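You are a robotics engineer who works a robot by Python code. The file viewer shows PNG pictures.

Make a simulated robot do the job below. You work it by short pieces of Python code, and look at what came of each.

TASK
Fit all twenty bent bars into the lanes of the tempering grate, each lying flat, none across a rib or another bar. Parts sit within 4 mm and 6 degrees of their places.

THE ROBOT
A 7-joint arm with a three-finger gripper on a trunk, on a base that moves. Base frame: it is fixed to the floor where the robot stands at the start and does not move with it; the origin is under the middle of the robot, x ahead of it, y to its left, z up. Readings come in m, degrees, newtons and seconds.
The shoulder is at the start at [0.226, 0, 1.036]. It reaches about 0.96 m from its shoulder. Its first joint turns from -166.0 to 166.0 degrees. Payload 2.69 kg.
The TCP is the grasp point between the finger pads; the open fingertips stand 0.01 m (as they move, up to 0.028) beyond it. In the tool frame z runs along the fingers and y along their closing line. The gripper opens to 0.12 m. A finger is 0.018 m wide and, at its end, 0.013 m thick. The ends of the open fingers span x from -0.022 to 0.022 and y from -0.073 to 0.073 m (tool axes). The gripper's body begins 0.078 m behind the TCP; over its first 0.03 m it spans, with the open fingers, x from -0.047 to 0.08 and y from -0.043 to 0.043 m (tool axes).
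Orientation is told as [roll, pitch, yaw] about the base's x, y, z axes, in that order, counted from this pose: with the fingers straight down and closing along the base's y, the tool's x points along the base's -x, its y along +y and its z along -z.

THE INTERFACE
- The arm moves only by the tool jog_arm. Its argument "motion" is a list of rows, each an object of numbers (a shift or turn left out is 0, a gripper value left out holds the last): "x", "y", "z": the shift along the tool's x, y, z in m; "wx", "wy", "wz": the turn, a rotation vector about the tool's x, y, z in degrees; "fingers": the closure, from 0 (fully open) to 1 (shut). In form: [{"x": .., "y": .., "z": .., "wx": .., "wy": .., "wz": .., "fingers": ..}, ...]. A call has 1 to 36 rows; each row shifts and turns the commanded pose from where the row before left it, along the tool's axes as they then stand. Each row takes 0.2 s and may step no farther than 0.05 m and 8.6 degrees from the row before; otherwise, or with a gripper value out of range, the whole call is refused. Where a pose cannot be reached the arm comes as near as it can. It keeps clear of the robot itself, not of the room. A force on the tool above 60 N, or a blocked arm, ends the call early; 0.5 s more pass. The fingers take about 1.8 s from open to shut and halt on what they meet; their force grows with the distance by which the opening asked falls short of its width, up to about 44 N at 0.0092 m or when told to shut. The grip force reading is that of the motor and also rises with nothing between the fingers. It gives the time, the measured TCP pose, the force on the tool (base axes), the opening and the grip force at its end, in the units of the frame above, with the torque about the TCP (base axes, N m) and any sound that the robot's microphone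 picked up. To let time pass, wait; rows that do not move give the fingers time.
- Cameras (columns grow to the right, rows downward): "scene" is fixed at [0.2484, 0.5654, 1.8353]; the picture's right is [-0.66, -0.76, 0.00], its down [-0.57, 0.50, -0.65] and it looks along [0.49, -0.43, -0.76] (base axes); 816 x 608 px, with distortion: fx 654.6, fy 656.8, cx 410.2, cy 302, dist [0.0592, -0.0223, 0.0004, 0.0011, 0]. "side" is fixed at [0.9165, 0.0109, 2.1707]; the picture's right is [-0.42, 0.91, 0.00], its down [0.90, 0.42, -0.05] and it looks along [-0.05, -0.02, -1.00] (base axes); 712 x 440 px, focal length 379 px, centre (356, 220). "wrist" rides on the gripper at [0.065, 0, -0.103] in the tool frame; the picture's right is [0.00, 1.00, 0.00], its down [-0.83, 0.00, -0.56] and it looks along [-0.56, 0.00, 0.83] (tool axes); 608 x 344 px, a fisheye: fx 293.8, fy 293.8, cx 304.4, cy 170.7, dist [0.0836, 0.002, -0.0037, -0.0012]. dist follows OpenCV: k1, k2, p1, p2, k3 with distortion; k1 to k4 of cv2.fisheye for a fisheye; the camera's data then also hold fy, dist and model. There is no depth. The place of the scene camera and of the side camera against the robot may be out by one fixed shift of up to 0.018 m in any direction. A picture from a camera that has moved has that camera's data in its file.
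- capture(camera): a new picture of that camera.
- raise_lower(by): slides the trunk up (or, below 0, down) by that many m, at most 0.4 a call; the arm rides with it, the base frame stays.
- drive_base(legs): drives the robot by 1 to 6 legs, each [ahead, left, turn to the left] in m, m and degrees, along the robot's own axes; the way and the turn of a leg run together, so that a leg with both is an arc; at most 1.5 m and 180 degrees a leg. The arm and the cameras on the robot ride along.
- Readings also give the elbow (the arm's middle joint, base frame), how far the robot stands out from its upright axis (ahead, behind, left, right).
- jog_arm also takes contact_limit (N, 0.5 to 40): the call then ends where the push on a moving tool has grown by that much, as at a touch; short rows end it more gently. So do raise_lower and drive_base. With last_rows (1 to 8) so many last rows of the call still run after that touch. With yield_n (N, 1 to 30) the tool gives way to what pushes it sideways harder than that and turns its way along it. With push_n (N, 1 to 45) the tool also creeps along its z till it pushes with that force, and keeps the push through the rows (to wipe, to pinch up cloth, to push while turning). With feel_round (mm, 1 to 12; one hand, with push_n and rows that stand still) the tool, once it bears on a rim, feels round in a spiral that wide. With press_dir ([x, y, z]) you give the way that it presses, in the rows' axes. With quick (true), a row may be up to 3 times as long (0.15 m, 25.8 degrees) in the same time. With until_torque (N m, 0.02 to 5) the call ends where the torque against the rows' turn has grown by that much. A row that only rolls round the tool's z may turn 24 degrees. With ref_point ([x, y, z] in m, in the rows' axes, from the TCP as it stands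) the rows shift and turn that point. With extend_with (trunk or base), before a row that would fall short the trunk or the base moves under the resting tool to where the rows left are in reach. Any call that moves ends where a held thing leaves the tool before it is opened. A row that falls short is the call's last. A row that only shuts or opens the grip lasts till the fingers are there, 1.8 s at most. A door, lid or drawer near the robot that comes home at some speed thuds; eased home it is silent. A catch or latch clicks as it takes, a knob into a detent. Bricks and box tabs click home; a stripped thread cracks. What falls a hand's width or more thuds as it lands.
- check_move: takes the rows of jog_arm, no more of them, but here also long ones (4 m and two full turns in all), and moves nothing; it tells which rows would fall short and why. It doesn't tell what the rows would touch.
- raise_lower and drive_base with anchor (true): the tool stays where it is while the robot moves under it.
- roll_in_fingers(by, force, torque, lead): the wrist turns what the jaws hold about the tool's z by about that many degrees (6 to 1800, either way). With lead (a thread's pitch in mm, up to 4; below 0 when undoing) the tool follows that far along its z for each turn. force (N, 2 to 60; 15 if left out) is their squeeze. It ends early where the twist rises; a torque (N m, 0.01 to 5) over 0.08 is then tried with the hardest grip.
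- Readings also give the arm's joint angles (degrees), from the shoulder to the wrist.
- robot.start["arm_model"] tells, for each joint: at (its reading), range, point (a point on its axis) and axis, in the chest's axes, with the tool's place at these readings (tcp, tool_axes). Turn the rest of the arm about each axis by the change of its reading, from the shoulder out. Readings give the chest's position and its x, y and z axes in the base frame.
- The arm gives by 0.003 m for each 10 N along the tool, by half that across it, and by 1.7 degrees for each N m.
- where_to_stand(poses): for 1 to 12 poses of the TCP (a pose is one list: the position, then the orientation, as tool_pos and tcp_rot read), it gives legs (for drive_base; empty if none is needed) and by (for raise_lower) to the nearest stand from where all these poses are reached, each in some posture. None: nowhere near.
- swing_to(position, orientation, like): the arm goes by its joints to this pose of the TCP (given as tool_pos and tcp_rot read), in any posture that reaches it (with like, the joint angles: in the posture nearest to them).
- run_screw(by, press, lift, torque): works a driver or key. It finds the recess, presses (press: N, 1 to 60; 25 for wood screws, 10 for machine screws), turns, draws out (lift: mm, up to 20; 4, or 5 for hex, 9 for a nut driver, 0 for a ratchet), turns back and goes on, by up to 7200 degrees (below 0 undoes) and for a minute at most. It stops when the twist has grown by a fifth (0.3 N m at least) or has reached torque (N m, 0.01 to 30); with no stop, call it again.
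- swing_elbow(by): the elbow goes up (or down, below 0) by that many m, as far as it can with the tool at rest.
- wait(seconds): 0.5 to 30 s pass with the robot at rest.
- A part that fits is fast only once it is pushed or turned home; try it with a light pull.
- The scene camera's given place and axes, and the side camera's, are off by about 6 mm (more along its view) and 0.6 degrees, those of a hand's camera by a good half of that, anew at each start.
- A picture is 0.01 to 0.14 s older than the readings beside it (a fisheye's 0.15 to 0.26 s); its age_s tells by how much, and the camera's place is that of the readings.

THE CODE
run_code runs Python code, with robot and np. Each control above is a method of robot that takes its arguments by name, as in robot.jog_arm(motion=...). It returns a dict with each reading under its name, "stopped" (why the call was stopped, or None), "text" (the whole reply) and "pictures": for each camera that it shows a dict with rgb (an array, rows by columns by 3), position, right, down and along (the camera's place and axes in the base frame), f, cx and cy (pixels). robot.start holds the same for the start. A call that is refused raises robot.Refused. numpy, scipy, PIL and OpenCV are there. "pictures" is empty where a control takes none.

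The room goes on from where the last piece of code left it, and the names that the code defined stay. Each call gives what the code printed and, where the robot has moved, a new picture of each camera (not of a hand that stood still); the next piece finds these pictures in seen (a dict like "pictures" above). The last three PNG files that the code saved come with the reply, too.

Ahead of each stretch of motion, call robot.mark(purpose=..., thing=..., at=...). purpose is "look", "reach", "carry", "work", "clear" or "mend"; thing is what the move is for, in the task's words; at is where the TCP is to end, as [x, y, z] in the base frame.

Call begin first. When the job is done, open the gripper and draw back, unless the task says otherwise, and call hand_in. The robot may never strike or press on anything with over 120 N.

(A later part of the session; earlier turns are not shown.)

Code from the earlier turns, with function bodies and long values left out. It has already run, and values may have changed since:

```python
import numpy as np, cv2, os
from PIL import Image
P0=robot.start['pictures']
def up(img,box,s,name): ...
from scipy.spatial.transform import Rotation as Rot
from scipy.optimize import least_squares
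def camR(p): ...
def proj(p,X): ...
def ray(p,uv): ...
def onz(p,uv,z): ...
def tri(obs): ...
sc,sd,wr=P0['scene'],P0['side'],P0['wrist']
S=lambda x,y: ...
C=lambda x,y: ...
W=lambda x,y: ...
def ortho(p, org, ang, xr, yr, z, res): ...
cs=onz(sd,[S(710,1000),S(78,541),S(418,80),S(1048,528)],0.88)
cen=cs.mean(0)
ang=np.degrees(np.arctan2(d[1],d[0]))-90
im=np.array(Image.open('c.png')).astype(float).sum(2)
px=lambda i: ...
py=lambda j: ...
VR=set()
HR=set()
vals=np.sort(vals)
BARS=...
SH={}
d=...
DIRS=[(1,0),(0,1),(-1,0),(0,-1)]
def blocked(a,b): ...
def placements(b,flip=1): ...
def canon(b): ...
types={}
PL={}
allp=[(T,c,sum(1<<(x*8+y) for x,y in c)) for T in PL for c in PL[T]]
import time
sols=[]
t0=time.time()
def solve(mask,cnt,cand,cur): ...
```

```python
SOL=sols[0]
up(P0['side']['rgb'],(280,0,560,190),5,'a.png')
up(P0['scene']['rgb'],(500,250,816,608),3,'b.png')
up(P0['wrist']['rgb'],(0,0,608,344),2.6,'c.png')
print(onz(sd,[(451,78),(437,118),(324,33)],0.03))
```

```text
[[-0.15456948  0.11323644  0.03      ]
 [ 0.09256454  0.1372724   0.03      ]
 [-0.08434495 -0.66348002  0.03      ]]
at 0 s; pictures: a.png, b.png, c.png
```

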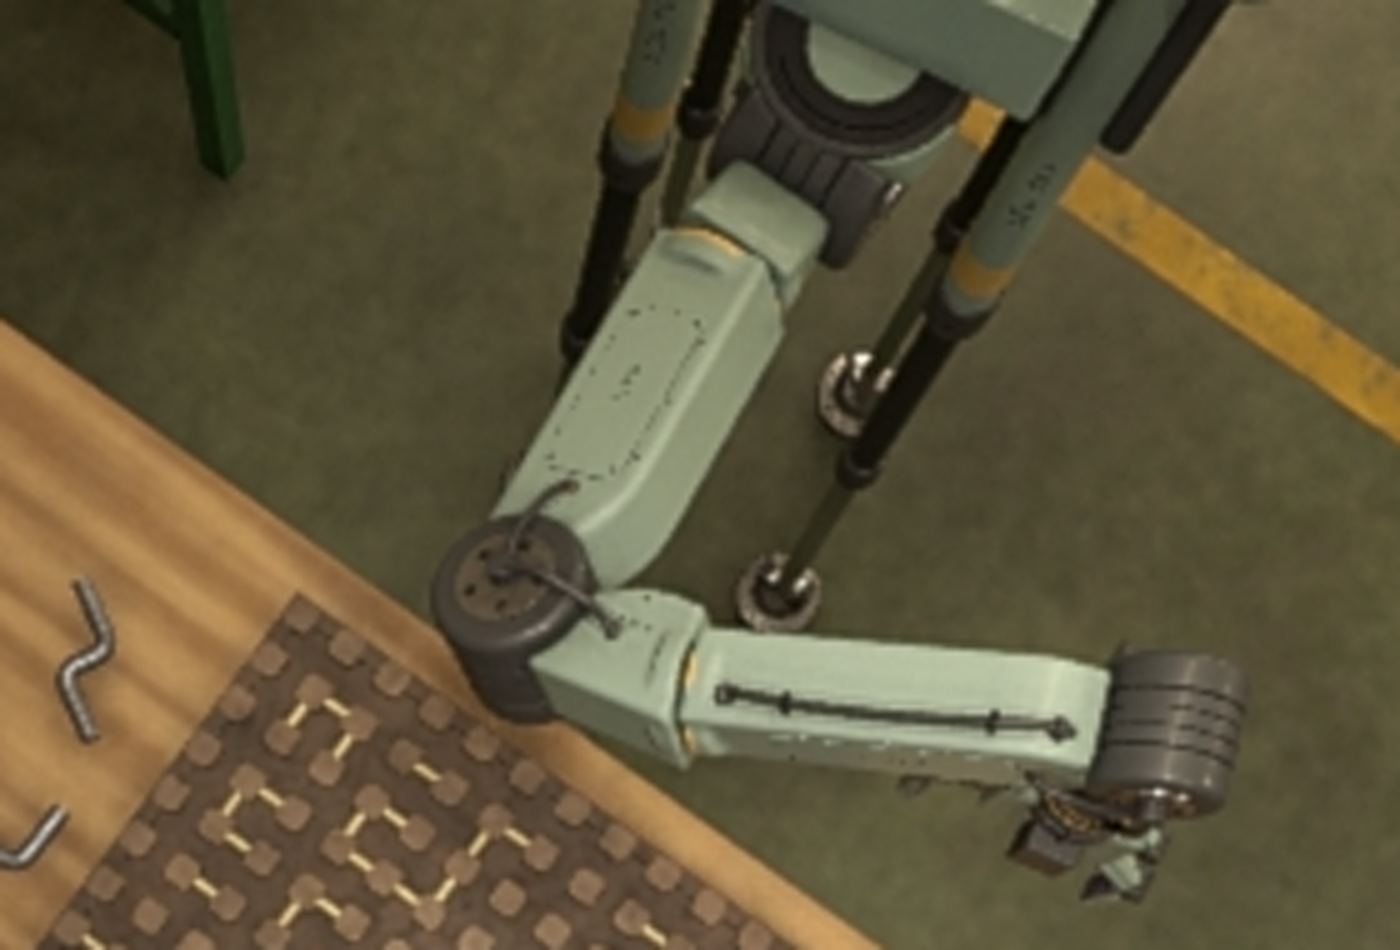

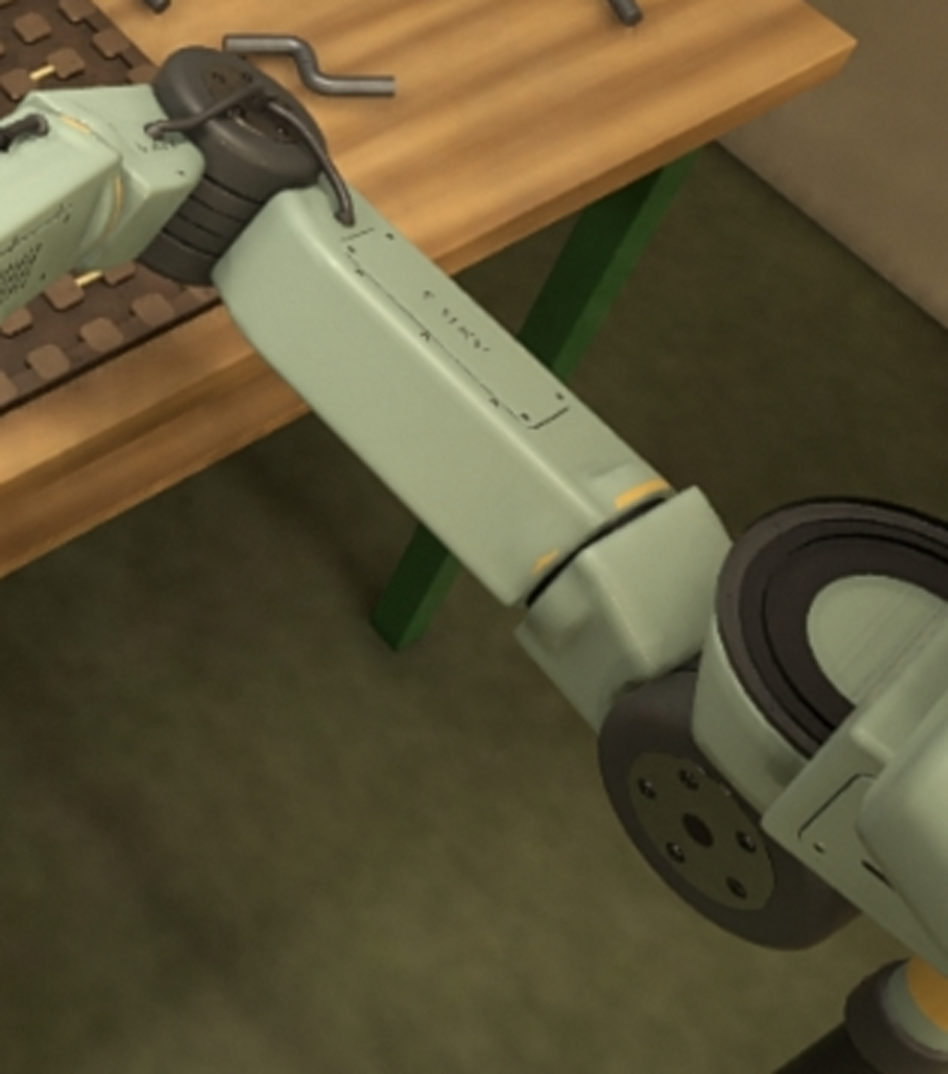

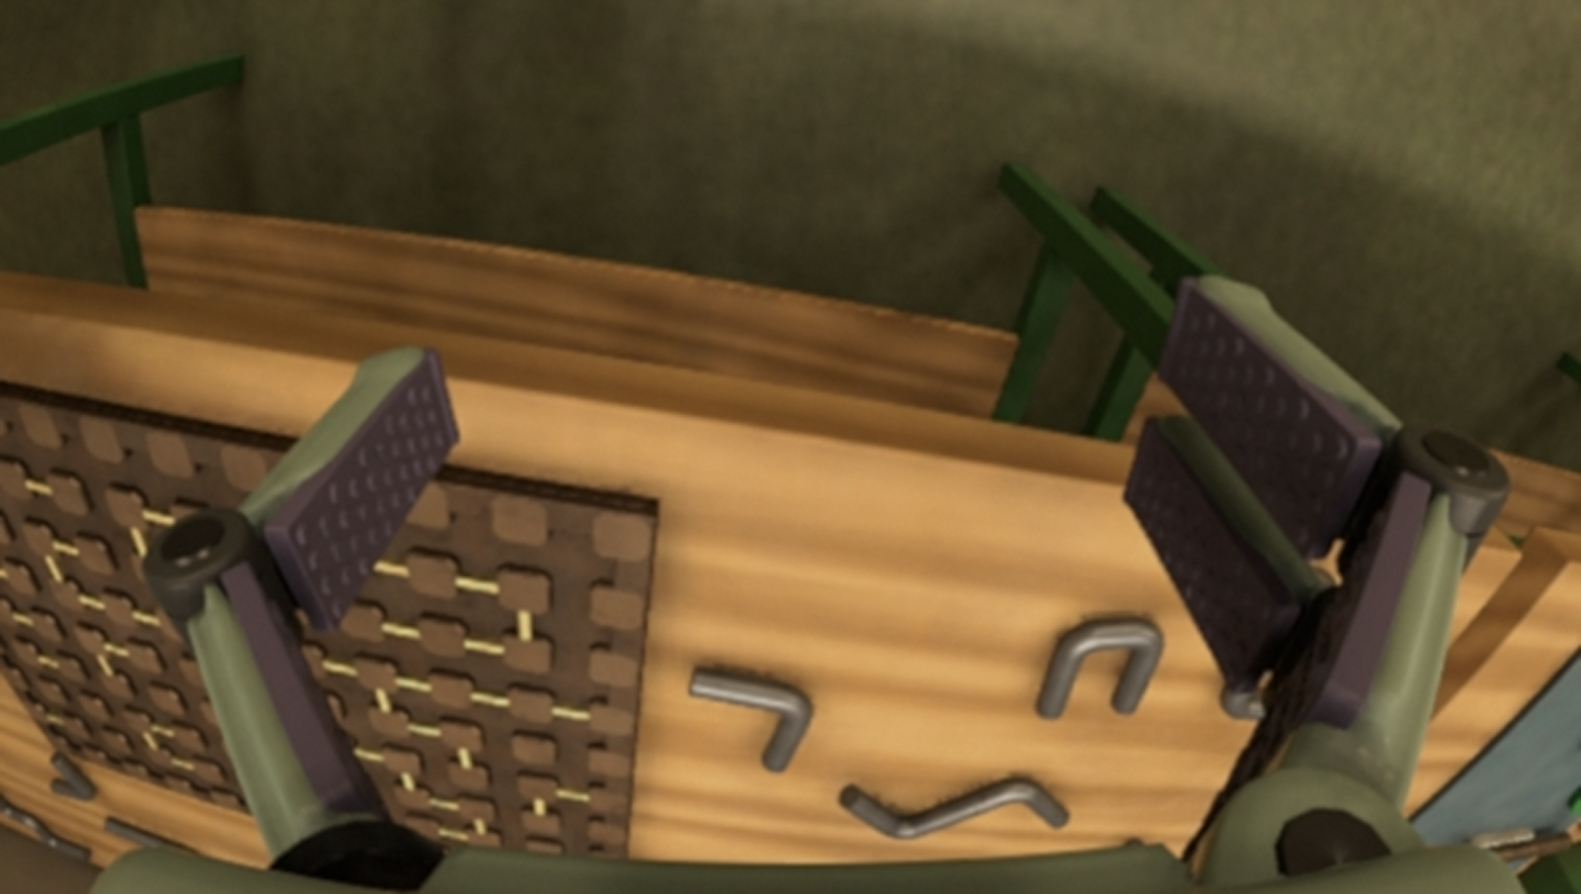

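```python
PITCH=0.0384; RB=0.006; EXT=0.0127
def R2(a): c,s=np.cos(a),np.sin(a); return np.array([[c,-s],[s,c]])
def cell(i,j): return np.array([(3.5-j)*PITCH,(5-i)*PITCH])
def poly(b):
    n,t=SH[b]; p=[np.zeros(2)]; a=0
    for k,m in enumerate(n):
        p.append(p[-1]+m*PITCH*np.array([np.cos(a),np.sin(a)]))
        if k<len(t): a-=t[k]*np.pi/2
    return np.array(p)
def ext(p,e=None):
    e=EXT if e is None else e
    p=p.copy(); d=p[0]-p[1]; p[0]+=e*d/np.linalg.norm(d); d=p[-1]-p[-2]; p[-1]+=e*d/np.linalg.norm(d); return p
def rigid(A,B):
    a=A-A.mean(0); b=B-B.mean(0); th=np.arctan2((a[:,0]*b[:,1]-a[:,1]*b[:,0]).sum(),(a*b).sum())
    t=B.mean(0)-R2(th)@A.mean(0); return np.array([t[0],t[1],th]),np.abs(A@R2(th).T+t-B).max()
def app(q,P): return np.asarray(P)@R2(q[2]).T+q[:2]
SRC={}
for b,pts in BARS.items():
    B=np.array([[0.5-y*0.0008,0.72-x*0.0008] for x,y in pts]); SRC[b],e=rigid(ext(poly(b)),B)
def corners(c):
    c=list(c); o=[c[0]]
    for k in range(1,len(c)-1):
        if (c[k][0]-c[k-1][0],c[k][1]-c[k-1][1])!=(c[k+1][0]-c[k][0],c[k+1][1]-c[k][1]): o.append(c[k])
    return np.array([cell(*x) for x in o+[c[-1]]])
TG={b:[] for b in BARS}   # (slot, pose)
SLOT=[corners(p[1]) for p in SOL]
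for si,p in enumerate(SOL):
    for b in types[p[0]]:
        for c in (SLOT[si],SLOT[si][::-1]):
            q,e=rigid(poly(b),c)
            if e<1e-6: TG[b].append((si,q))
for b in BARS: print(b,np.round(app(SRC[b],poly(b)).mean(0),3),[(si,np.round(app(q,poly(b)).mean(0),3).tolist(),round(np.degrees((q[2]-SRC[b][2]+np.pi)%(2*np.pi)-np.pi))) for si,q in TG[b]])
im=np.full((900,1200,3),255,np.uint8)
f=lambda p:(int(600-p[1]*2500),int(450-p[0]*2500))
for i in range(12):
    for j in range(9):
        x,y=f(cell(i-.5,j-.5)); cv2.rectangle(im,(x-24,y-24),(x+24,y+24),(190,160,130),-1)
for i,j in VR: cv2.line(im,f(cell(i-.5,j-.25)),f(cell(i-.5,j+.25)),(220,180,0),10)
for i,j in HR: cv2.line(im,f(cell(i-.25,j-.5)),f(cell(i+.25,j-.5)),(220,180,0),10)
for si,c in enumerate(SLOT):
    cv2.polylines(im,[np.array([f(p) for p in ext(c,.008)])],False,(90,90,110),26); cv2.putText(im,f"s{si}:"+",".join(map(str,types[SOL[si][0]])),f(c[1]),0,.7,(255,0,0),2)
Image.fromarray(im).save('a.png')
AM=robot.start['arm_model']
def fk(q):
    R=np.eye(3); t=np.zeros(3); pts=[]
    for k in range(7):
        a=np.array(AM['axis'][k]); a/=np.linalg.norm(a); p=np.array(AM['point'][k])
        pts.append(R@p+t)
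        Rk=Rot.from_rotvec(a*np.radians(q[k]-AM['at'][k])).as_matrix()
        t=t+R@(p-Rk@p); R=R@Rk
    return R@np.array(AM['tcp'])+t, R@np.array(AM['tool_axes']).T, pts
print(fk([0,90,0,0,0,0,0]))
for x in (0.35,0.4,0.45,0.5,0.9,0.92,0.94):
    print(x,robot.where_to_stand(poses=[[x,0,0.9,0,0,0],[x,0,0.96,0,0,0]])['text'])
```

```text
1 [0.376 0.519] [(7, [-0.096, 0.173], 86), (14, [0.038, -0.038], 176)]
2 [0.354 0.351] [(15, [-0.045, -0.026], 0), (17, [0.045, -0.166], 180)]
3 [0.289 0.206] [(7, [-0.096, 0.173], 3), (14, [0.038, -0.038], 93)]
4 [0.366 0.069] [(18, [-0.019, 0.058], 25), (18, [-0.019, 0.058], -155)]
5 [0.239 0.08 ] [(1, [-0.115, -0.096], -121), (4, [0.038, 0.134], -31)]
6 [ 0.319 -0.16 ] [(11, [0.115, 0.048], -176)]
7 [ 0.386 -0.392] [(12, [0.065, 0.069], -4)]
8 [ 0.286 -0.526] [(5, [0.106, 0.173], -172)]
9 [ 0.232 -0.242] [(2, [-0.122, -0.179], 168), (9, [-0.032, -0.128], -12), (16, [0.083, -0.051], -12)]
10 [ 0.195 -0.386] [(13, [0.122, -0.077], 91)]
11 [ 0.09 -0.28] [(2, [-0.122, -0.179], -179), (9, [-0.032, -0.128], 1), (16, [0.083, -0.051], 1)]
12 [ 0.125 -0.546] [(6, [-0.077, 0.106], -48)]
13 [-0.04  -0.315] [(10, [-0.058, -0.173], 119), (10, [-0.058, -0.173], -61)]
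14 [-0.046 -0.532] [(15, [-0.045, -0.026], 110), (17, [0.045, -0.166], -70)]
15 [0.241 0.497] [(0, [-0.096, -0.038], 118), (0, [-0.096, -0.038], -62), (19, [0.096, -0.154], 118), (19, [0.096, -0.154], -62)]
16 [0.103 0.555] [(3, [-0.006, 0.166], -167)]
17 [0.019 0.4  ] [(0, [-0.096, -0.038], 42), (0, [-0.096, -0.038], -138), (19, [0.096, -0.154], 42), (19, [0.096, -0.154], -138)]
18 [-0.054  0.283] [(2, [-0.122, -0.179], 96), (9, [-0.032, -0.128], -84), (16, [0.083, -0.051], -84)]
19 [-0.112  0.524] [(8, [-0.122, 0.064], -90)]
20 [-0.112  0.425] [(1, [-0.115, -0.096], 80), (4, [0.038, 0.134], 170)]
(array([1.05533295e+00, 8.29254553e-06, 5.25647629e-05]), array([[ 1.49130321e-04,  5.62401969e-05,  9.99999987e-01],
       [ 1.63880365e-04,  9.99999990e-01, -5.62646360e-05],
       [-9.99999980e-01,  1.63888754e-04,  1.49121101e-04]]), [array([0.1, 0. , 0.1]), array([0.1, 0. , 0. ]), array([2.08007808e-01, 3.72592441e-05, 4.39939837e-05]), array([4.59984548e-01, 4.89325205e-05, 3.52840666e-02]), array([ 5.75196240e-01,  4.95984871e-05, -3.24429042e-05]), array([8.19932949e-01, 2.15372408e-05, 1.74616557e-05]), array([8.89932949e-01, 1.75987163e-05, 2.79001328e-05])])
0.35 legs: []
by: -0.2
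0.4 legs: []
by: -0.2
0.45 legs: []
by: -0.1
0.5 legs: []
by: 0.0
0.9 legs: [[0.15, 0.0, 0.0]]
by: 0.0
0.92 legs: [[0.15, 0.0, 0.0]]
by: 0.0
0.94 legs: [[0.15, 0.0, 0.0]]
by: 0.0
at 0 s; pictures: scene, wrist, side, a.png
```

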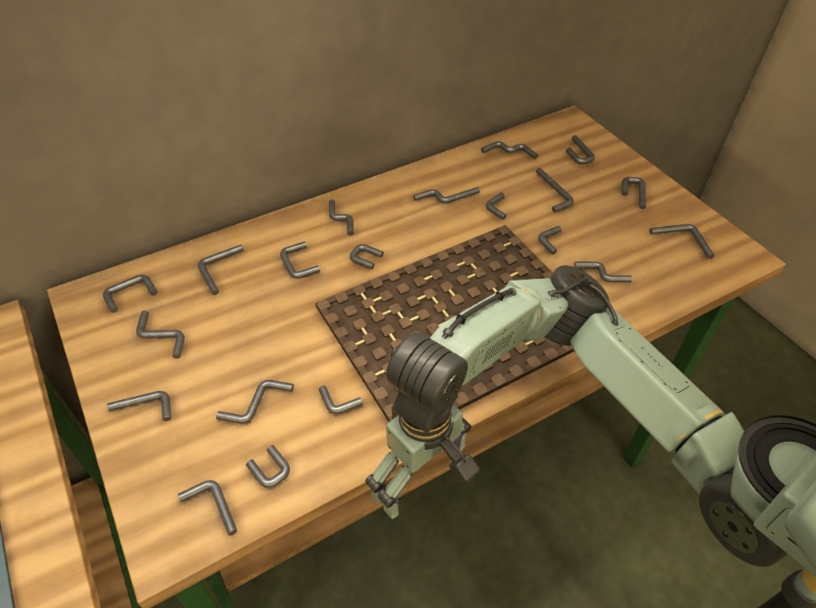

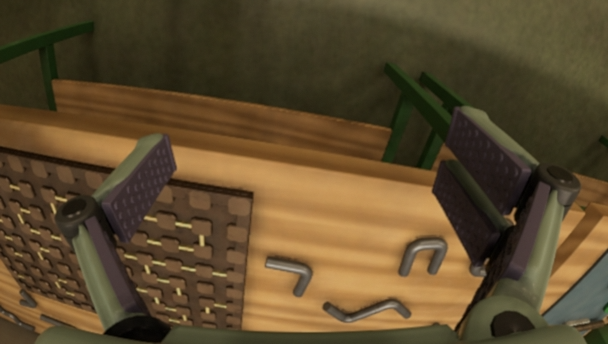

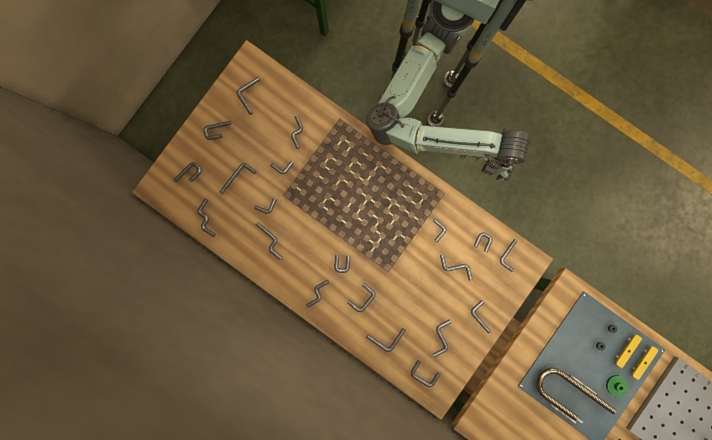

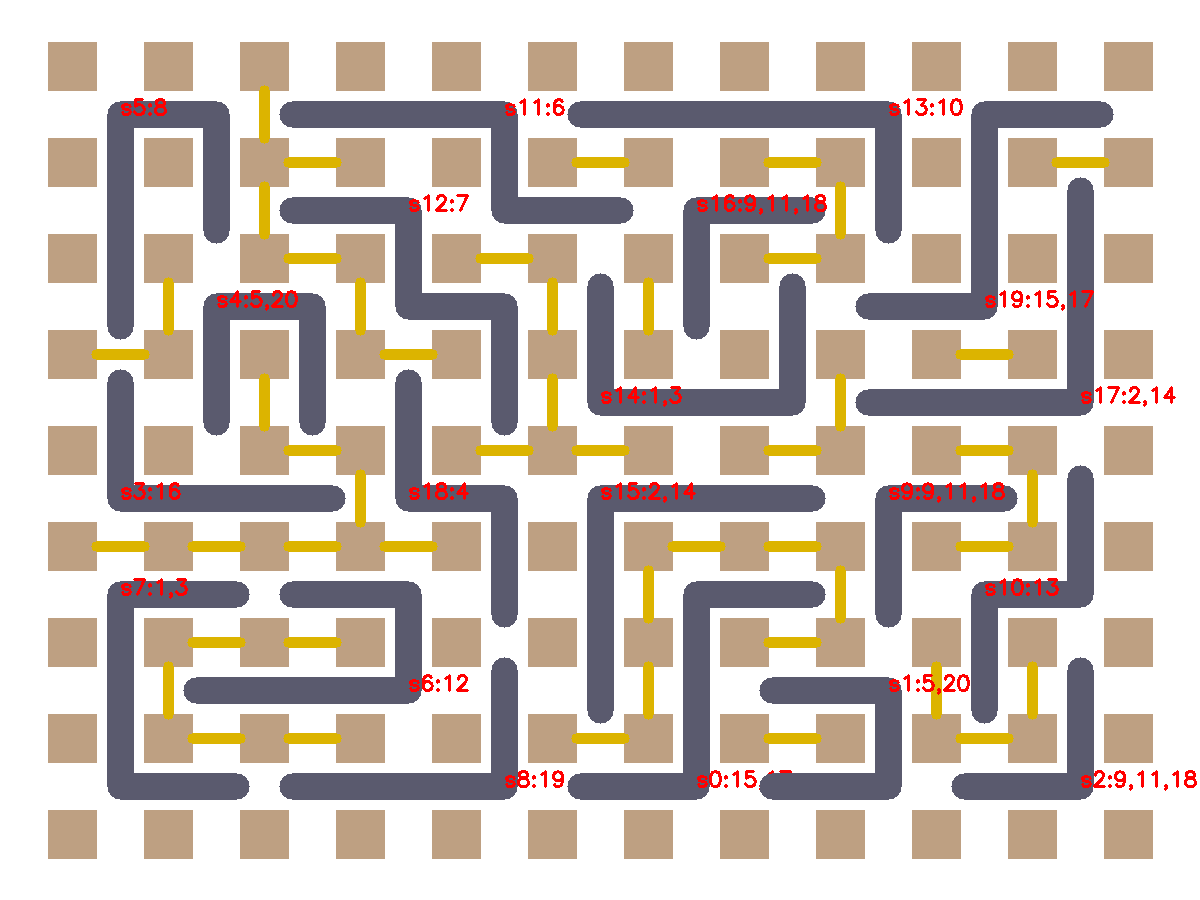

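```python
R0=np.diag([-1.,1,-1])
def toolR(rot): return Rot.from_euler('xyz',rot,degrees=True).as_matrix()@R0
print(toolR(robot.start['tcp_rot']).round(4), wr['position'], np.array(robot.start['tool_pos'])+toolR(robot.start['tcp_rot'])@[.065,0,-.103])
print((camR(wr)@toolR(robot.start['tcp_rot'])).round(4))
def rows_via(p,R,wps):
    rows=[]
    for (q,yaw) in wps:
        R1=toolR([0,0,yaw]); d=R.T@(np.array(q)-p); w=Rot.from_matrix(R.T@R1).as_rotvec(degrees=True)
        rows.append(dict(x=d[0],y=d[1],z=d[2],wx=w[0],wy=w[1],wz=w[2])); p=np.array(q); R=R1
    return [{k:float(v) for k,v in r.items()} for r in rows]
p=np.array(robot.start['tool_pos']); R=toolR(robot.start['tcp_rot'])
r=robot.check_move(motion=rows_via(p,R,[((0.226+x,0,0.9),0) for x in (0.5,0.6,0.66,0.68,0.69,0.70,0.71,0.72)])); print(r['text'])
r=robot.check_move(motion=rows_via(p,R,[((0.226+x,0,0.97),0) for x in (0.5,0.6,0.66,0.68,0.69,0.70,0.71,0.72)])); print(r['text'])
for az in (-80,-45,0,45,80):
  for z in (0.9,0.97):
    e=np.array([np.cos(np.radians(az)),np.sin(np.radians(az))])
    r=robot.check_move(motion=rows_via(p,R,[((0.7,0,0.97),0)]+[((0.226+x*e[0],x*e[1],z),az/2) for x in (0.45,0.36,0.33,0.30,0.28,0.26,0.24,0.22)])); print(az,z,r['text'])
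```

```text
[[-1.      0.      0.0017]
 [ 0.      1.     -0.0035]
 [-0.0017 -0.0035 -1.    ]] [0.4846 0.2832 1.1019] [0.48452033 0.28415954 1.10298577]
[[ 0.0045  1.     -0.0033]
 [-0.832   0.0019 -0.5548]
 [-0.5548  0.0052  0.832 ]]
would fall short: row 8 (row 8: the arm is stretched; short by 0.004 m and 0.0 degrees; no clear posture reaches the last pose from here; it does with the base 0.1 m ahead and 0.0 to the left; it does with the tool turned by [0.0, -15.0, 0.0] degrees about the base axes; with extend_with the robot looks for a place from which the rows are in reach)
would fall short: row 7, 8 (row 7: the arm is stretched; short by 0.007 m and 0.0 degrees; no clear posture reaches the last pose from here; it does with the base 0.1 m ahead and 0.0 to the left; it does with the tool turned by [21.0, -21.0, 0.0] degrees about the base axes; with extend_with the robot looks for a place from which the rows are in reach)
-80 0.9 would fall short: row 2, 3, 4, 5, 6, 7, 8, 9 (row 2: the arm would meet the robot's body; short by 0.147 m and 10.0 degrees; the last pose is in reach with the trunk moved by -0.1 m; with extend_with the robot looks for a place from which the rows are in reach)
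-80 0.97 would fall short: row 2, 3, 4, 5, 6, 7, 8, 9 (row 2: the arm would meet the robot's body; short by 0.141 m and 10.0 degrees; another posture of the arm reaches the last pose; with extend_with the robot looks for a place from which the rows are in reach)
-45 0.9 would fall short: row 8, 9 (row 8: joint 4 at its end (1 is at the shoulder); short by 0.015 m and 0.0 degrees; the last pose is in reach with the trunk moved by -0.1 m; with extend_with the robot looks for a place from which the rows are in reach)
-45 0.97 every row is in reach
0 0.9 would fall short: row 8, 9 (row 8: joint 4 at its end (1 is at the shoulder); short by 0.014 m and 0.0 degrees; the last pose is in reach with the trunk moved by -0.1 m; with extend_with the robot looks for a place from which the rows are in reach)
0 0.97 every row is in reach
45 0.9 would fall short: row 8, 9 (row 8: joint 4 at its end (1 is at the shoulder); short by 0.015 m and 0.0 degrees; the last pose is in reach with the trunk moved by -0.1 m; with extend_with the robot looks for a place from which the rows are in reach)
45 0.97 every row is in reach
80 0.9 would fall short: row 8, 9 (row 8: joint 4 at its end (1 is at the shoulder); short by 0.015 m and 0.0 degrees; the last pose is in reach with the trunk moved by -0.1 m; with extend_with the robot looks for a place from which the rows are in reach)
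80 0.97 every row is in reach
at 0 s; pictures: scene, wrist, side
```

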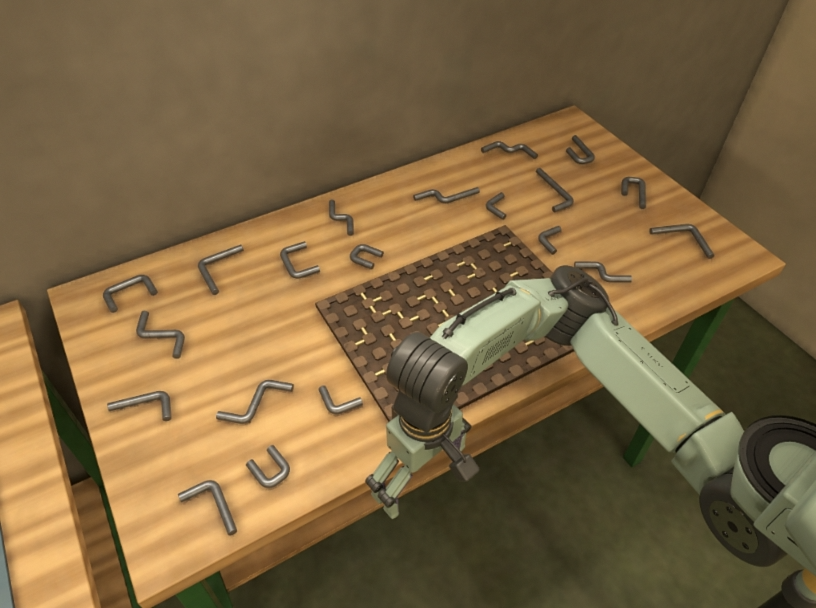

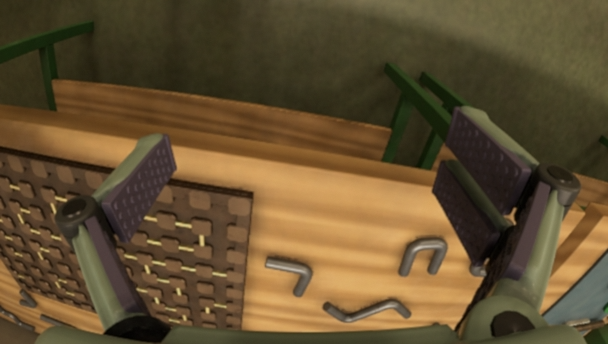

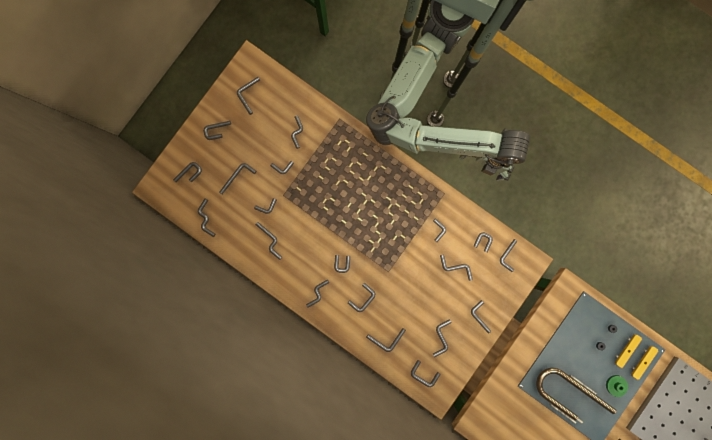

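```python
def handcam(R=None,t=None):
    p=dict(wr); 
    R=camR(wr)@toolR(robot.start['tcp_rot']) if R is None else R
    t=toolR(robot.start['tcp_rot']).T@(wr['position']-np.array(robot.start['tool_pos'])) if t is None else t
    p['right'],p['down'],p['along']=R; p['position']=np.array(t); return p
hc=handcam(); print(hc['position'])
def draw(img,curves,box,s,name,cols=None):
    x0,y0,x1,y1=box
    im=cv2.resize(img[y0:y1,x0:x1],None,fx=s,fy=s,interpolation=cv2.INTER_CUBIC).copy()
    for k,c in enumerate(curves):
        c=(np.asarray(c,float).reshape(-1,2)-[x0,y0]+.5)*s-.5; col=(cols[k] if cols else (0,255,255))
        if len(c)==1: cv2.circle(im,tuple(np.round(c[0]*16).astype(int).tolist()),32,col,-1,cv2.LINE_AA,4)
        else: cv2.polylines(im,[np.round(c*16).astype(np.int32)],False,col,1,cv2.LINE_AA,4)
    if name: Image.fromarray(im).save(name)
    return im
def dens(P,n=10):
    P=np.array(P,float); return np.concatenate([np.linspace(P[k],P[k+1],n) for k in range(len(P)-1)])
pads=[dens([(a,y,-.03),(a,y,.01),(b,y,.01),(b,y,-.03),(a,y,-.03)]) for a,b,y in((-.009,.009,-.06),(.004,.022,.06),(-.022,-.004,.06))]
ims=[draw(wr['rgb'],[proj(hc,q) for q in pads],bx,5,None) for bx in((70,90,210,280),(410,90,550,280))]
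Image.fromarray(np.hstack(ims)).save('a.png')
draw(wr['rgb'],[],(130,180,330,330),7,'b.png')
for c in P0: print(c,P0[c]['rgb'].dtype)
print(wr['rgb'][255:272,280])
```

```text
[ 0.06492223 -0.00095574 -0.10191075]
scene uint8
wrist uint8
side uint8
[[125  90  53]
 [103  74  43]
 [ 85  62  38]
 [ 69  51  32]
 [ 61  48  30]
 [ 68  56  39]
 [ 88  76  59]
 [112 100  80]
 [126 114  94]
 [126 115  95]
 [143 132 114]
 [174 164 148]
 [178 167 152]
 [150 137 120]
 [127 107  82]
 [150 119  80]
 [188 147  94]]
at 0 s; pictures: a.png, b.png
```

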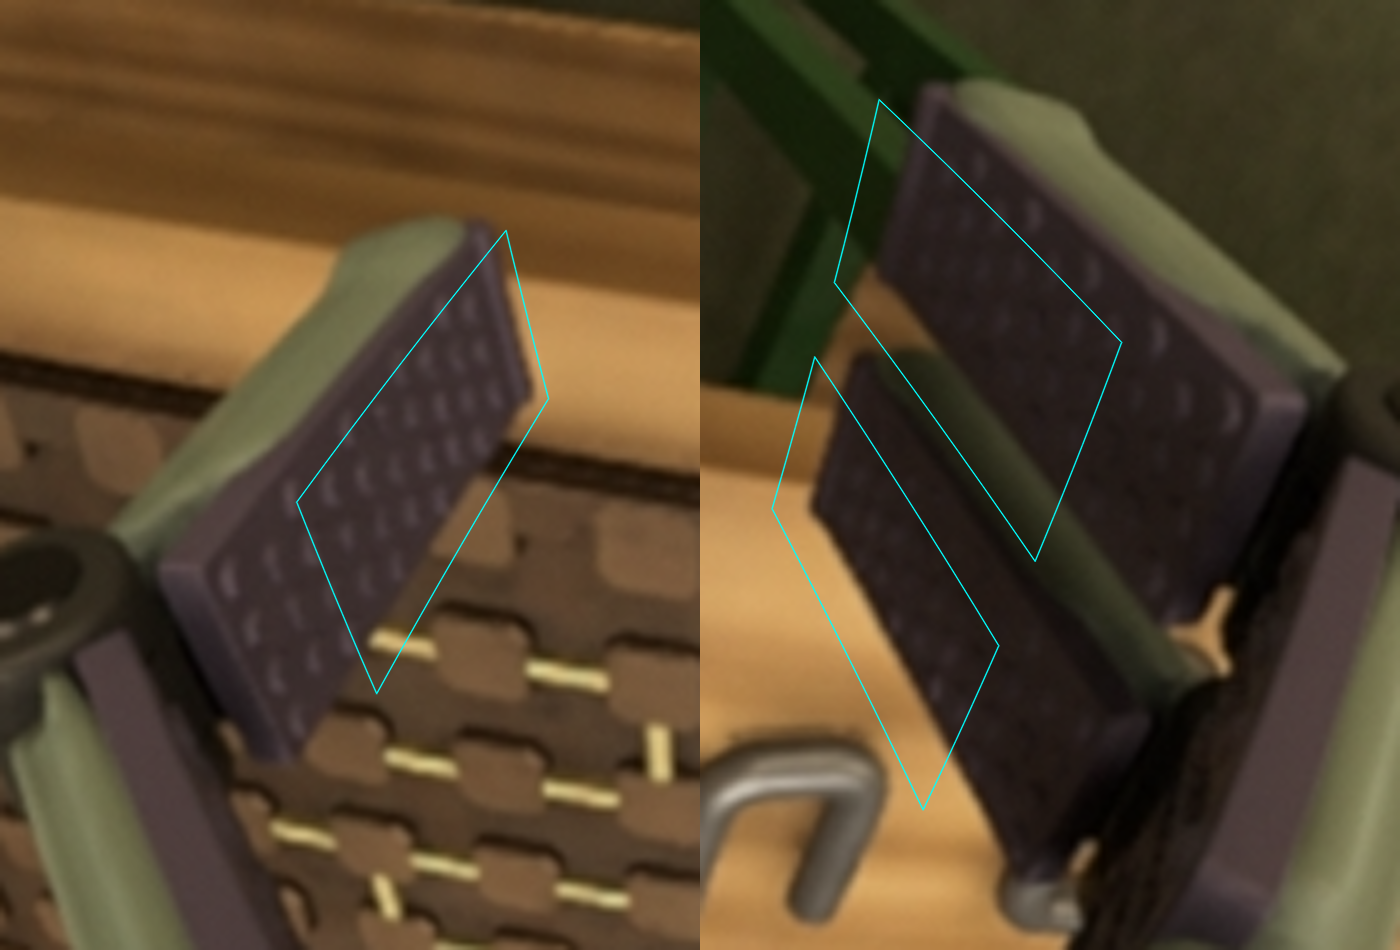

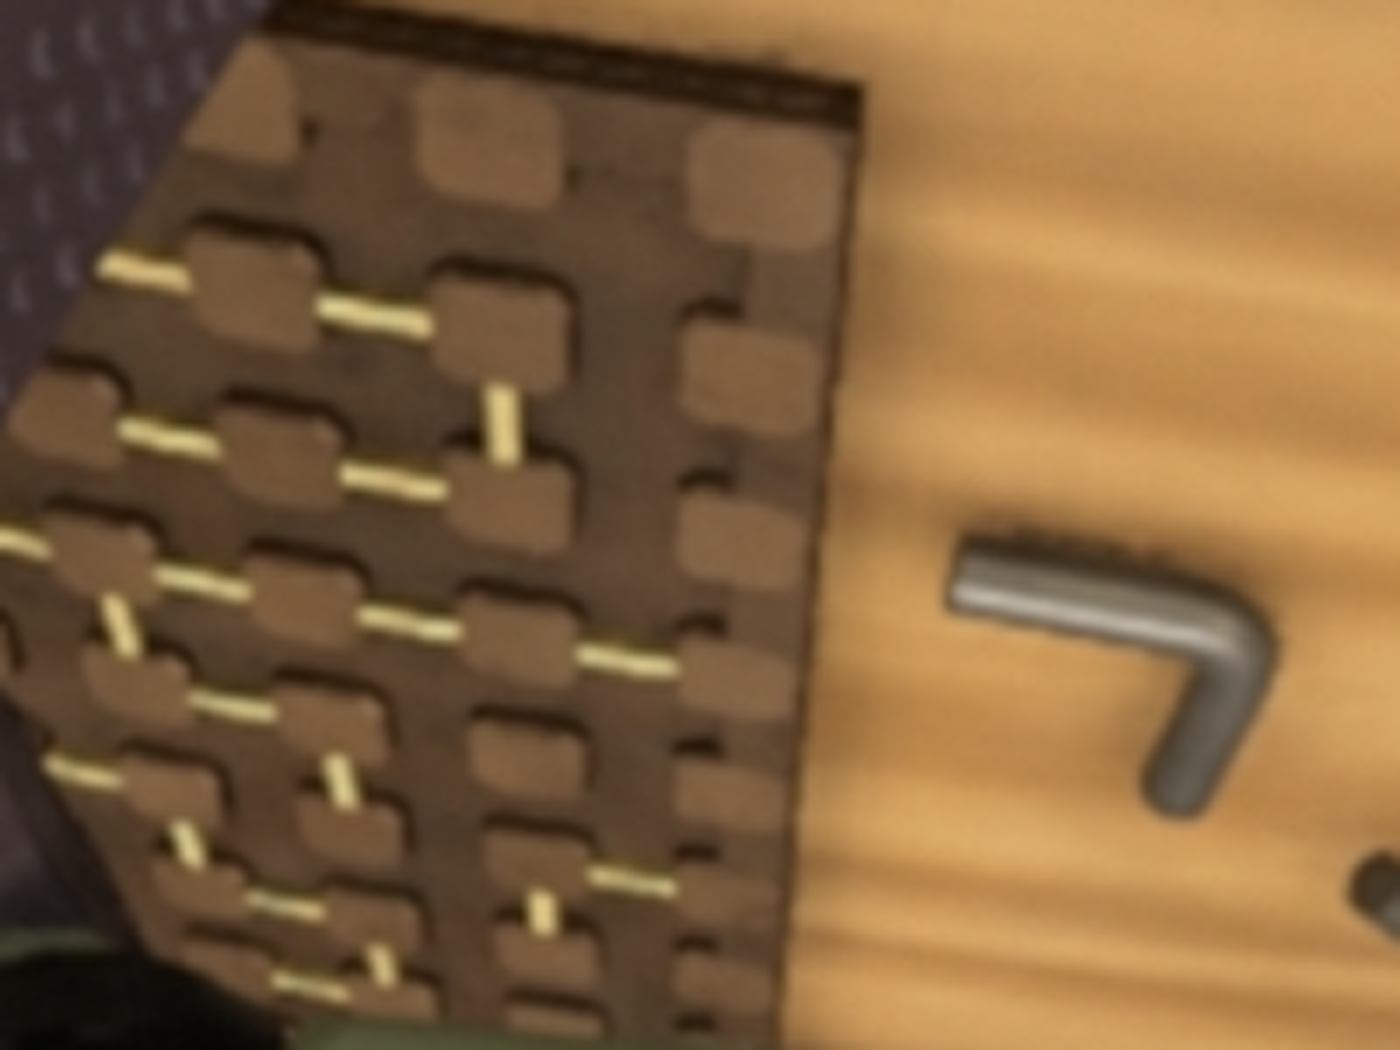

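```python
from scipy.ndimage import map_coordinates, gaussian_filter, gaussian_filter1d, label
RIBS=[((i-.5,j),1) for i,j in sorted(VR)]+[((i,j-.5),0) for i,j in sorted(HR)]   # cell coords of centre, 1: runs along u
RIBU=np.array([[3.5-c[1],5-c[0]] for c,o in RIBS]); RIBO=np.array([o for c,o in RIBS])
def to3(P,z): P=np.asarray(P,float); return np.concatenate([P,np.full(P.shape[:-1]+(1,),z)],-1)
def samp(img,uv,order=1):
    return map_coordinates(img,[uv[...,1],uv[...,0]],order=order,mode='constant',cval=np.nan)
def ribness(p):
    a=p['rgb'].astype(float); return a[...,1]
def coarse(p,G,z,rng=0.018):
    g=p['rgb'].astype(float); f=np.clip(2*g[...,1]-g[...,0]-0.3*g[...,2],0,None); f=gaussian_filter(f,.8)-gaussian_filter(f,4)
    best=None
    s=np.arange(-rng,rng+1e-9,0.001); DX,DY=np.meshgrid(s,s); D=np.stack([DX.ravel(),DY.ravel()],-1)
    for da in np.radians(np.arange(-1.5,1.6,.5)):
        P=app(G+[0,0,da],RIBU*PITCH)[None]+D[:,None]
        v=np.nansum(samp(f,proj(p,to3(P,z))),1); k=v.argmax()
        if best is None or v[k]>best[0]: best=(v[k],G+[D[k,0],D[k,1],da])
    return best[1]
def find_ribs(p,G,z,mask=None,it=2):
    g=ribness(p); out={}
    a=np.arange(-.014,.01401,.0005); b=np.arange(-.007,.00701,.0005); A,B=np.meshgrid(a,b)
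    for k in range(len(RIBS)):
        c=RIBU[k]*PITCH; e1=np.array([1.,0]) if RIBO[k] else np.array([0,1.]); e2=e1[::-1]; ok=True
        for _ in range(it):
            uv=proj(p,to3(app(G,c+A[...,None]*e1+B[...,None]*e2),z)); v=samp(g,uv)
            if np.isnan(v).any() or (mask is not None and samp(mask.astype(float),uv).max()>.3): ok=False;break
            lo=np.percentile(v,45); hi=np.percentile(v,97)
            if hi<1.4*lo or hi<110: ok=False;break
            w=np.clip((v-(lo+.35*(hi-lo)))/(.35*(hi-lo)),0,1)
            m=np.array([(w*A).sum(),(w*B).sum()])/w.sum(); c=c+m[0]*e1+m[1]*e2
        if not ok: continue
        sa=np.sqrt((w*(A-m[0])**2).sum()/w.sum()); sb=np.sqrt((w*(B-m[1])**2).sum()/w.sum())
        if 0.0045<sa<0.0062 and sb<0.0024 and np.linalg.norm(c-RIBU[k]*PITCH)<.005: out[k]=proj(p,to3(app(G,c),z))
    return out
G0=np.array([cen[0],cen[1],np.radians(ang)])
RO={}
for c,p in P0.items():
    g=coarse(p,G0,0.88,0.03); o=find_ribs(p,g,0.88); RO[c]=o
    ks=list(o); X=onz(p,[o[k] for k in ks],0.88)[:,:2]; q,e=rigid(RIBU[ks]*PITCH,X)
    sca=np.sqrt(((X-X.mean(0))**2).sum()/((RIBU[ks]-RIBU[ks].mean(0))**2).sum())
    print(c,len(o),q[:2].round(4),np.degrees(q[2]).round(2),e.round(4),sca)
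draw(wr['rgb'],list(RO['wrist'].values()),(0,140,270,344),5,'a.png')
draw(sc['rgb'],list(RO['scene'].values()),(300,210,580,430),4,'b.png')
```

```text
scene 20 [ 0.7823 -0.0203] -11.29 0.0018 0.03819916576095584
wrist 9 [ 0.7931 -0.0235] -10.57 0.003 0.04045863131476795
side 41 [ 0.7669 -0.0314] -10.75 0.0014 0.038351791569764995
at 0 s; pictures: a.png, b.png
```

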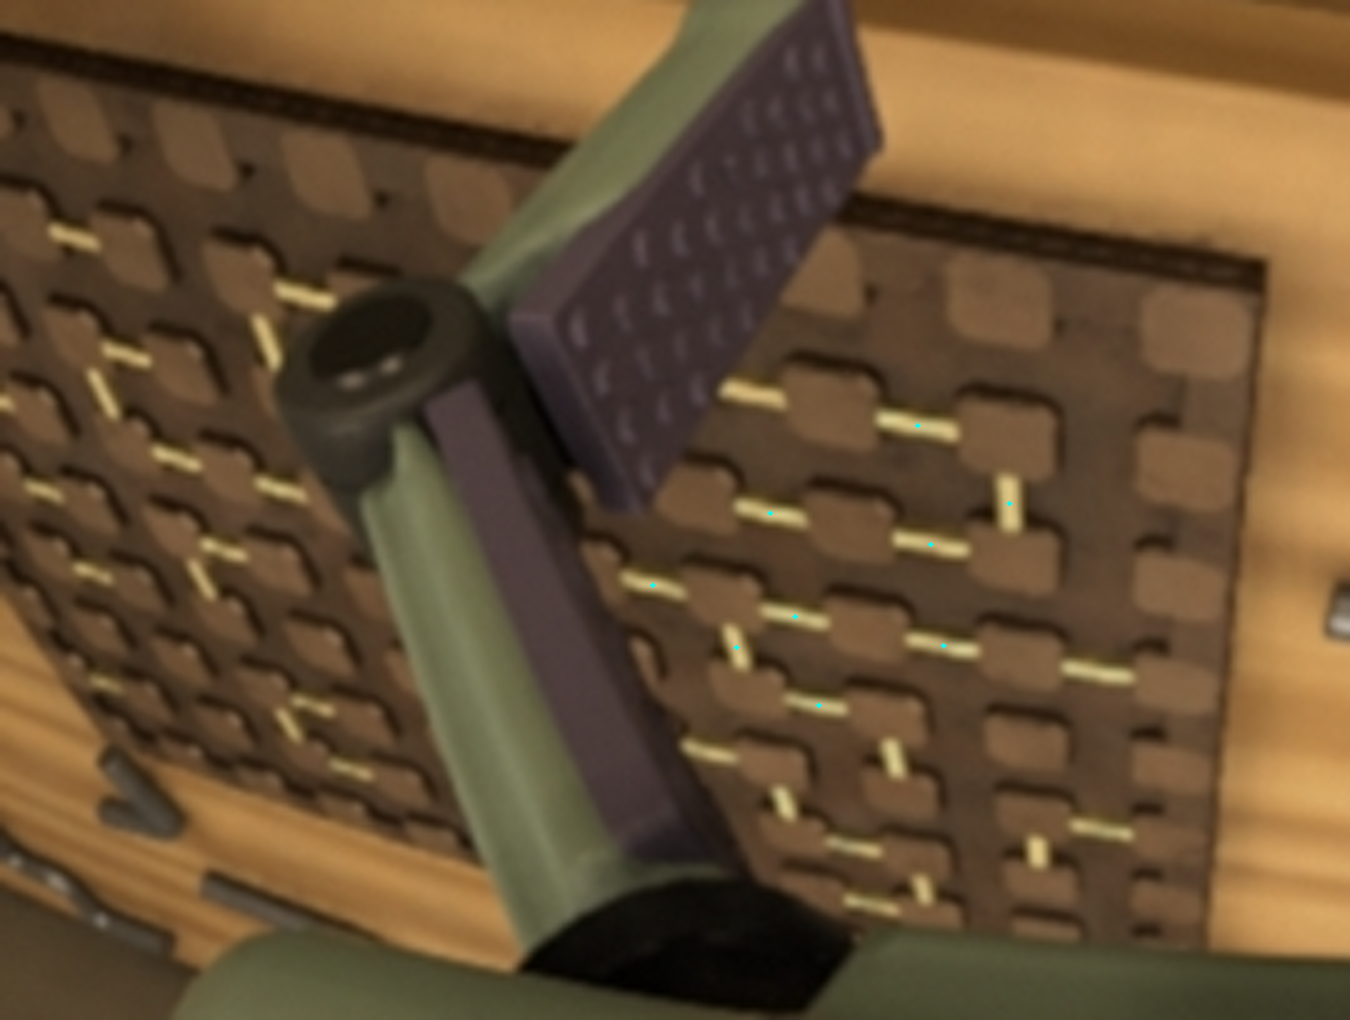

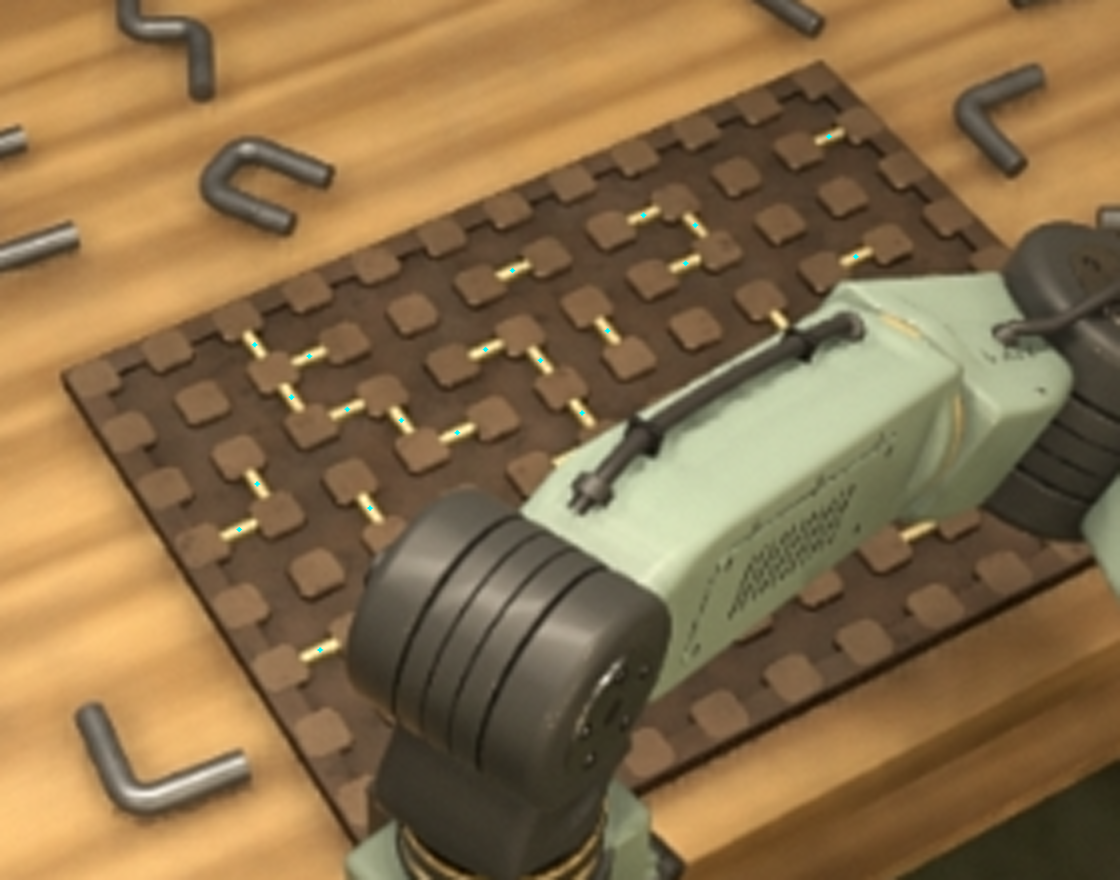

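```python
PITCH=0.038; RF=0.012; EXT=0.0125; RB=0.006
def centre(b,step=0.003):
    p=ext(poly(b)); pts=[];tan=[]; cur=p[0]
    for k in range(1,len(p)):
        d=p[k]-p[k-1]; d/=np.linalg.norm(d); end=p[k]-(RF*d if k<len(p)-1 else 0)
        n=max(2,int(round(np.linalg.norm(end-cur)/step))+1)
        pts+=list(np.linspace(cur,end,n)); tan+=[d]*n
        if k<len(p)-1:
            d2=p[k+1]-p[k]; d2/=np.linalg.norm(d2); c=end+RF*d2
            for a in np.linspace(0,np.pi/2,7)[1:-1]:
                pts.append(c-RF*d2*np.cos(a)+RF*d*np.sin(a)); tan.append(d*np.cos(a)+d2*np.sin(a))
            cur=p[k]+RF*d2
    return np.array(pts),np.array(tan)
def sil(p,C,T,r=None):
    r=RB if r is None else r
    v=C-p['position']; v/=np.linalg.norm(v,axis=1)[:,None]; n=np.cross(T,v); sn=np.linalg.norm(n,axis=1); n/=sn[:,None]
    E=[C+r*n,C-r*n]; N=[n,-n]; 
    for k,s in((0,-1),(-1,1)):
        t=s*T[k]; w=v[k]-t*(v[k]@t); w/=np.linalg.norm(w); sg=1 if v[k]@t<0 else -1   # cap seen: far rim is outline
        for a in(-.5,0,.5):
            e=C[k]+r*(np.cos(a)*sg*w+np.sin(a)*n[k]); E.append(e[None]); N.append(t[None])
    return np.concatenate(E),np.concatenate(N)
def bar3(b,q,z):
    c,t=centre(b); return to3(app(q,c),z),to3(t@R2(q[2]).T,0)
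def feat(p):
    if 'feat' not in p:
        a=p['rgb'].astype(float); p['feat']=a[...,0]-1.3*a[...,2]
    return p['feat']
def edges(p,C,T,rng,mask=None,thr=12):
    E,N=sil(p,C,T); uv=proj(p,E); n=proj(p,E+1e-4*N)-uv; n/=np.linalg.norm(n,axis=1)[:,None]
    s=np.arange(-rng-2,rng+2.01,.25); U=uv[:,None]+s[None,:,None]*n[:,None]
    v=samp(feat(p),U); ok=~np.isnan(v).any(1); v=np.nan_to_num(v)
    if mask is not None: ok&=~(np.nan_to_num(samp(mask.astype(float),U)).max(1)>.3)
    g=gaussian_filter1d(v,3.5,axis=1,order=1,mode='nearest')*4; g[:,:8]=0; g[:,-8:]=0
    k=g.argmax(1); i=np.arange(len(k)); gm=g[i,k]; ok&=(k>8)&(k<len(s)-9)&(gm>thr/3)
    w=np.clip(g-.6*gm[:,None],0,None)*(np.abs(s[None]-s[k][:,None])<2); off=(w*s).sum(1)/np.maximum(w.sum(1),1e-9)
    return uv+off[:,None]*n,n,ok
def eres(p,C,T,e,r=None):
    E,_=sil(p,C,T,r); return ((proj(p,E)-e[0])*e[1]).sum(1)[e[2]]
def fitbar(p,b,q,z,rngs=(5,3,2),mask=None,search=0.0):
    q=np.array(q,float)
    if search:
        f=gaussian_filter(feat(p),1); best=None; s=np.arange(-search,search+1e-9,.0015); DX,DY=np.meshgrid(s,s); D=np.stack([DX.ravel(),DY.ravel(),0*DX.ravel()],-1)
        C,T=bar3(b,q,z); Nn=np.cross(T,[0,0,1])
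        v=np.nanmean(np.nan_to_num(samp(f,proj(p,C[None]+D[:,None])),nan=50),1); q[:2]+=D[v.argmin(),:2]
    for rg in rngs:
        e=edges(p,*bar3(b,q,z),rg,mask)
        r=least_squares(lambda x:np.append(eres(p,*bar3(b,x[:3],z),e,x[3]),(x[3]-RB)/.001),np.append(q,RB),loss='soft_l1',f_scale=.4,x_scale=[1e-3,1e-3,1e-2,1e-3]); q=r.x[:3]
    return q,e,np.sqrt(np.mean(r.fun**2)),r.x[3]
def outline(p,b,q,z):
    C,T=bar3(b,q,z); E,_=sil(p,C,T); n=len(C); uv=proj(p,E); return [uv[:n],uv[n:2*n],uv[2*n:2*n+3],uv[2*n+3:]]
def comp(a,b): return np.append(app(a,b[:2]),a[2]+b[2])
def inv(a): return np.append(-R2(-a[2])@a[:2],-a[2])
FB={}
for b in BARS:
    q=comp(G0,SRC[b]); q,e,rms,r=fitbar(sd,b,q,0.889,(2,1.5,1.5),search=.006); FB['side',b]=(q,e)
    q2,e2,rms2,r2=fitbar(sc,b,q+[.01,.014,0],0.889,(3,2,2),search=.018); FB['scene',b]=(q2,e2)
    print(b,q.round(4),round(rms,2),round(r,4),'|',(q2-q).round(4),round(rms2,2),round(r2,4))
draw(sc['rgb'],[c for b in BARS for c in outline(sc,b,FB['scene',b][0],.889)],(90,180,400,550),4,'a.png')
draw(sc['rgb'],[c for b in BARS for c in outline(sc,b,FB['scene',b][0],.889)],(400,120,730,300),4,'b.png')
```

```text
1 [ 1.214   0.4459 -0.1057] 0.2 0.0059 | [ 0.0125  0.0154 -0.0095] 0.46 0.0062
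2 [ 1.1319  0.2808 -0.1723] 0.15 0.0057 | [ 0.0106  0.0154 -0.0068] 0.42 0.0058
3 [1.1192 0.0883 1.3085] 0.15 0.0057 | [ 0.0086  0.0155 -0.0032] 0.4 0.0054
4 [ 1.1777 -0.0364  2.509 ] 0.18 0.0061 | [ 0.0067  0.0161 -0.0041] 0.34 0.006
5 [0.9898 0.0148 0.3527] 0.14 0.0055 | [ 0.0079  0.0169 -0.0025] 0.34 0.0057
6 [ 1.0789 -0.2044 -1.8192] 0.16 0.0059 | [ 0.0048  0.018  -0.0158] 0.25 0.0057
7 [ 1.1064 -0.4421 -1.688 ] 0.2 0.0061 | [ 0.0018  0.0218 -0.0119] 0.26 0.0061
8 [ 0.9642 -0.5809  2.8049] 0.18 0.0061 | [0.001  0.0248 0.0019] 0.29 0.006
9 [ 0.9623 -0.3336  1.6177] 0.17 0.0059 | [ 0.0035  0.0196 -0.0258] 0.27 0.006
10 [ 0.9584 -0.4704  2.9436] 0.17 0.006 | [ 0.0024  0.0221 -0.009 ] 0.25 0.0062
11 [ 0.8106 -0.3468  1.3536] 0.18 0.0057 | [ 0.0043  0.0207 -0.0231] 0.27 0.0059
12 [ 0.7982 -0.5674 -0.9254] 0.2 0.0062 | [ 0.0018  0.0263 -0.0064] 0.35 0.0063
13 [ 0.7085 -0.3122 -2.2762] 0.19 0.0059 | [ 0.0059  0.0214 -0.0068] 0.32 0.0053
14 [ 0.6711 -0.5109 -2.1293] 0.22 0.0058 | [ 0.005   0.0259 -0.0066] 0.28 0.006
15 [1.1467 0.4154 2.4598] 0.18 0.0053 | [0.012  0.0155 0.0079] 0.35 0.0059
16 [ 1.0018  0.5329 -1.9806] 0.17 0.0054 | [ 0.012   0.0153 -0.0031] 0.35 0.0057
17 [ 0.8668  0.4094 -2.4966] 0.16 0.0054 | [ 0.0102  0.0155 -0.0024] 0.27 0.0053
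18 [0.7949 0.2597 2.8523] 0.14 0.0055 | [0.0089 0.0164 0.0046] 0.27 0.0055
19 [ 0.7846  0.5197 -1.763 ] 0.13 0.0053 | [ 0.0115  0.0159 -0.0018] 0.35 0.0058
20 [ 0.7559  0.4232 -3.1427] 0.17 0.0053 | [ 0.0102  0.0159 -0.0028] 0.31 0.0056
at 0 s; pictures: a.png, b.png
```

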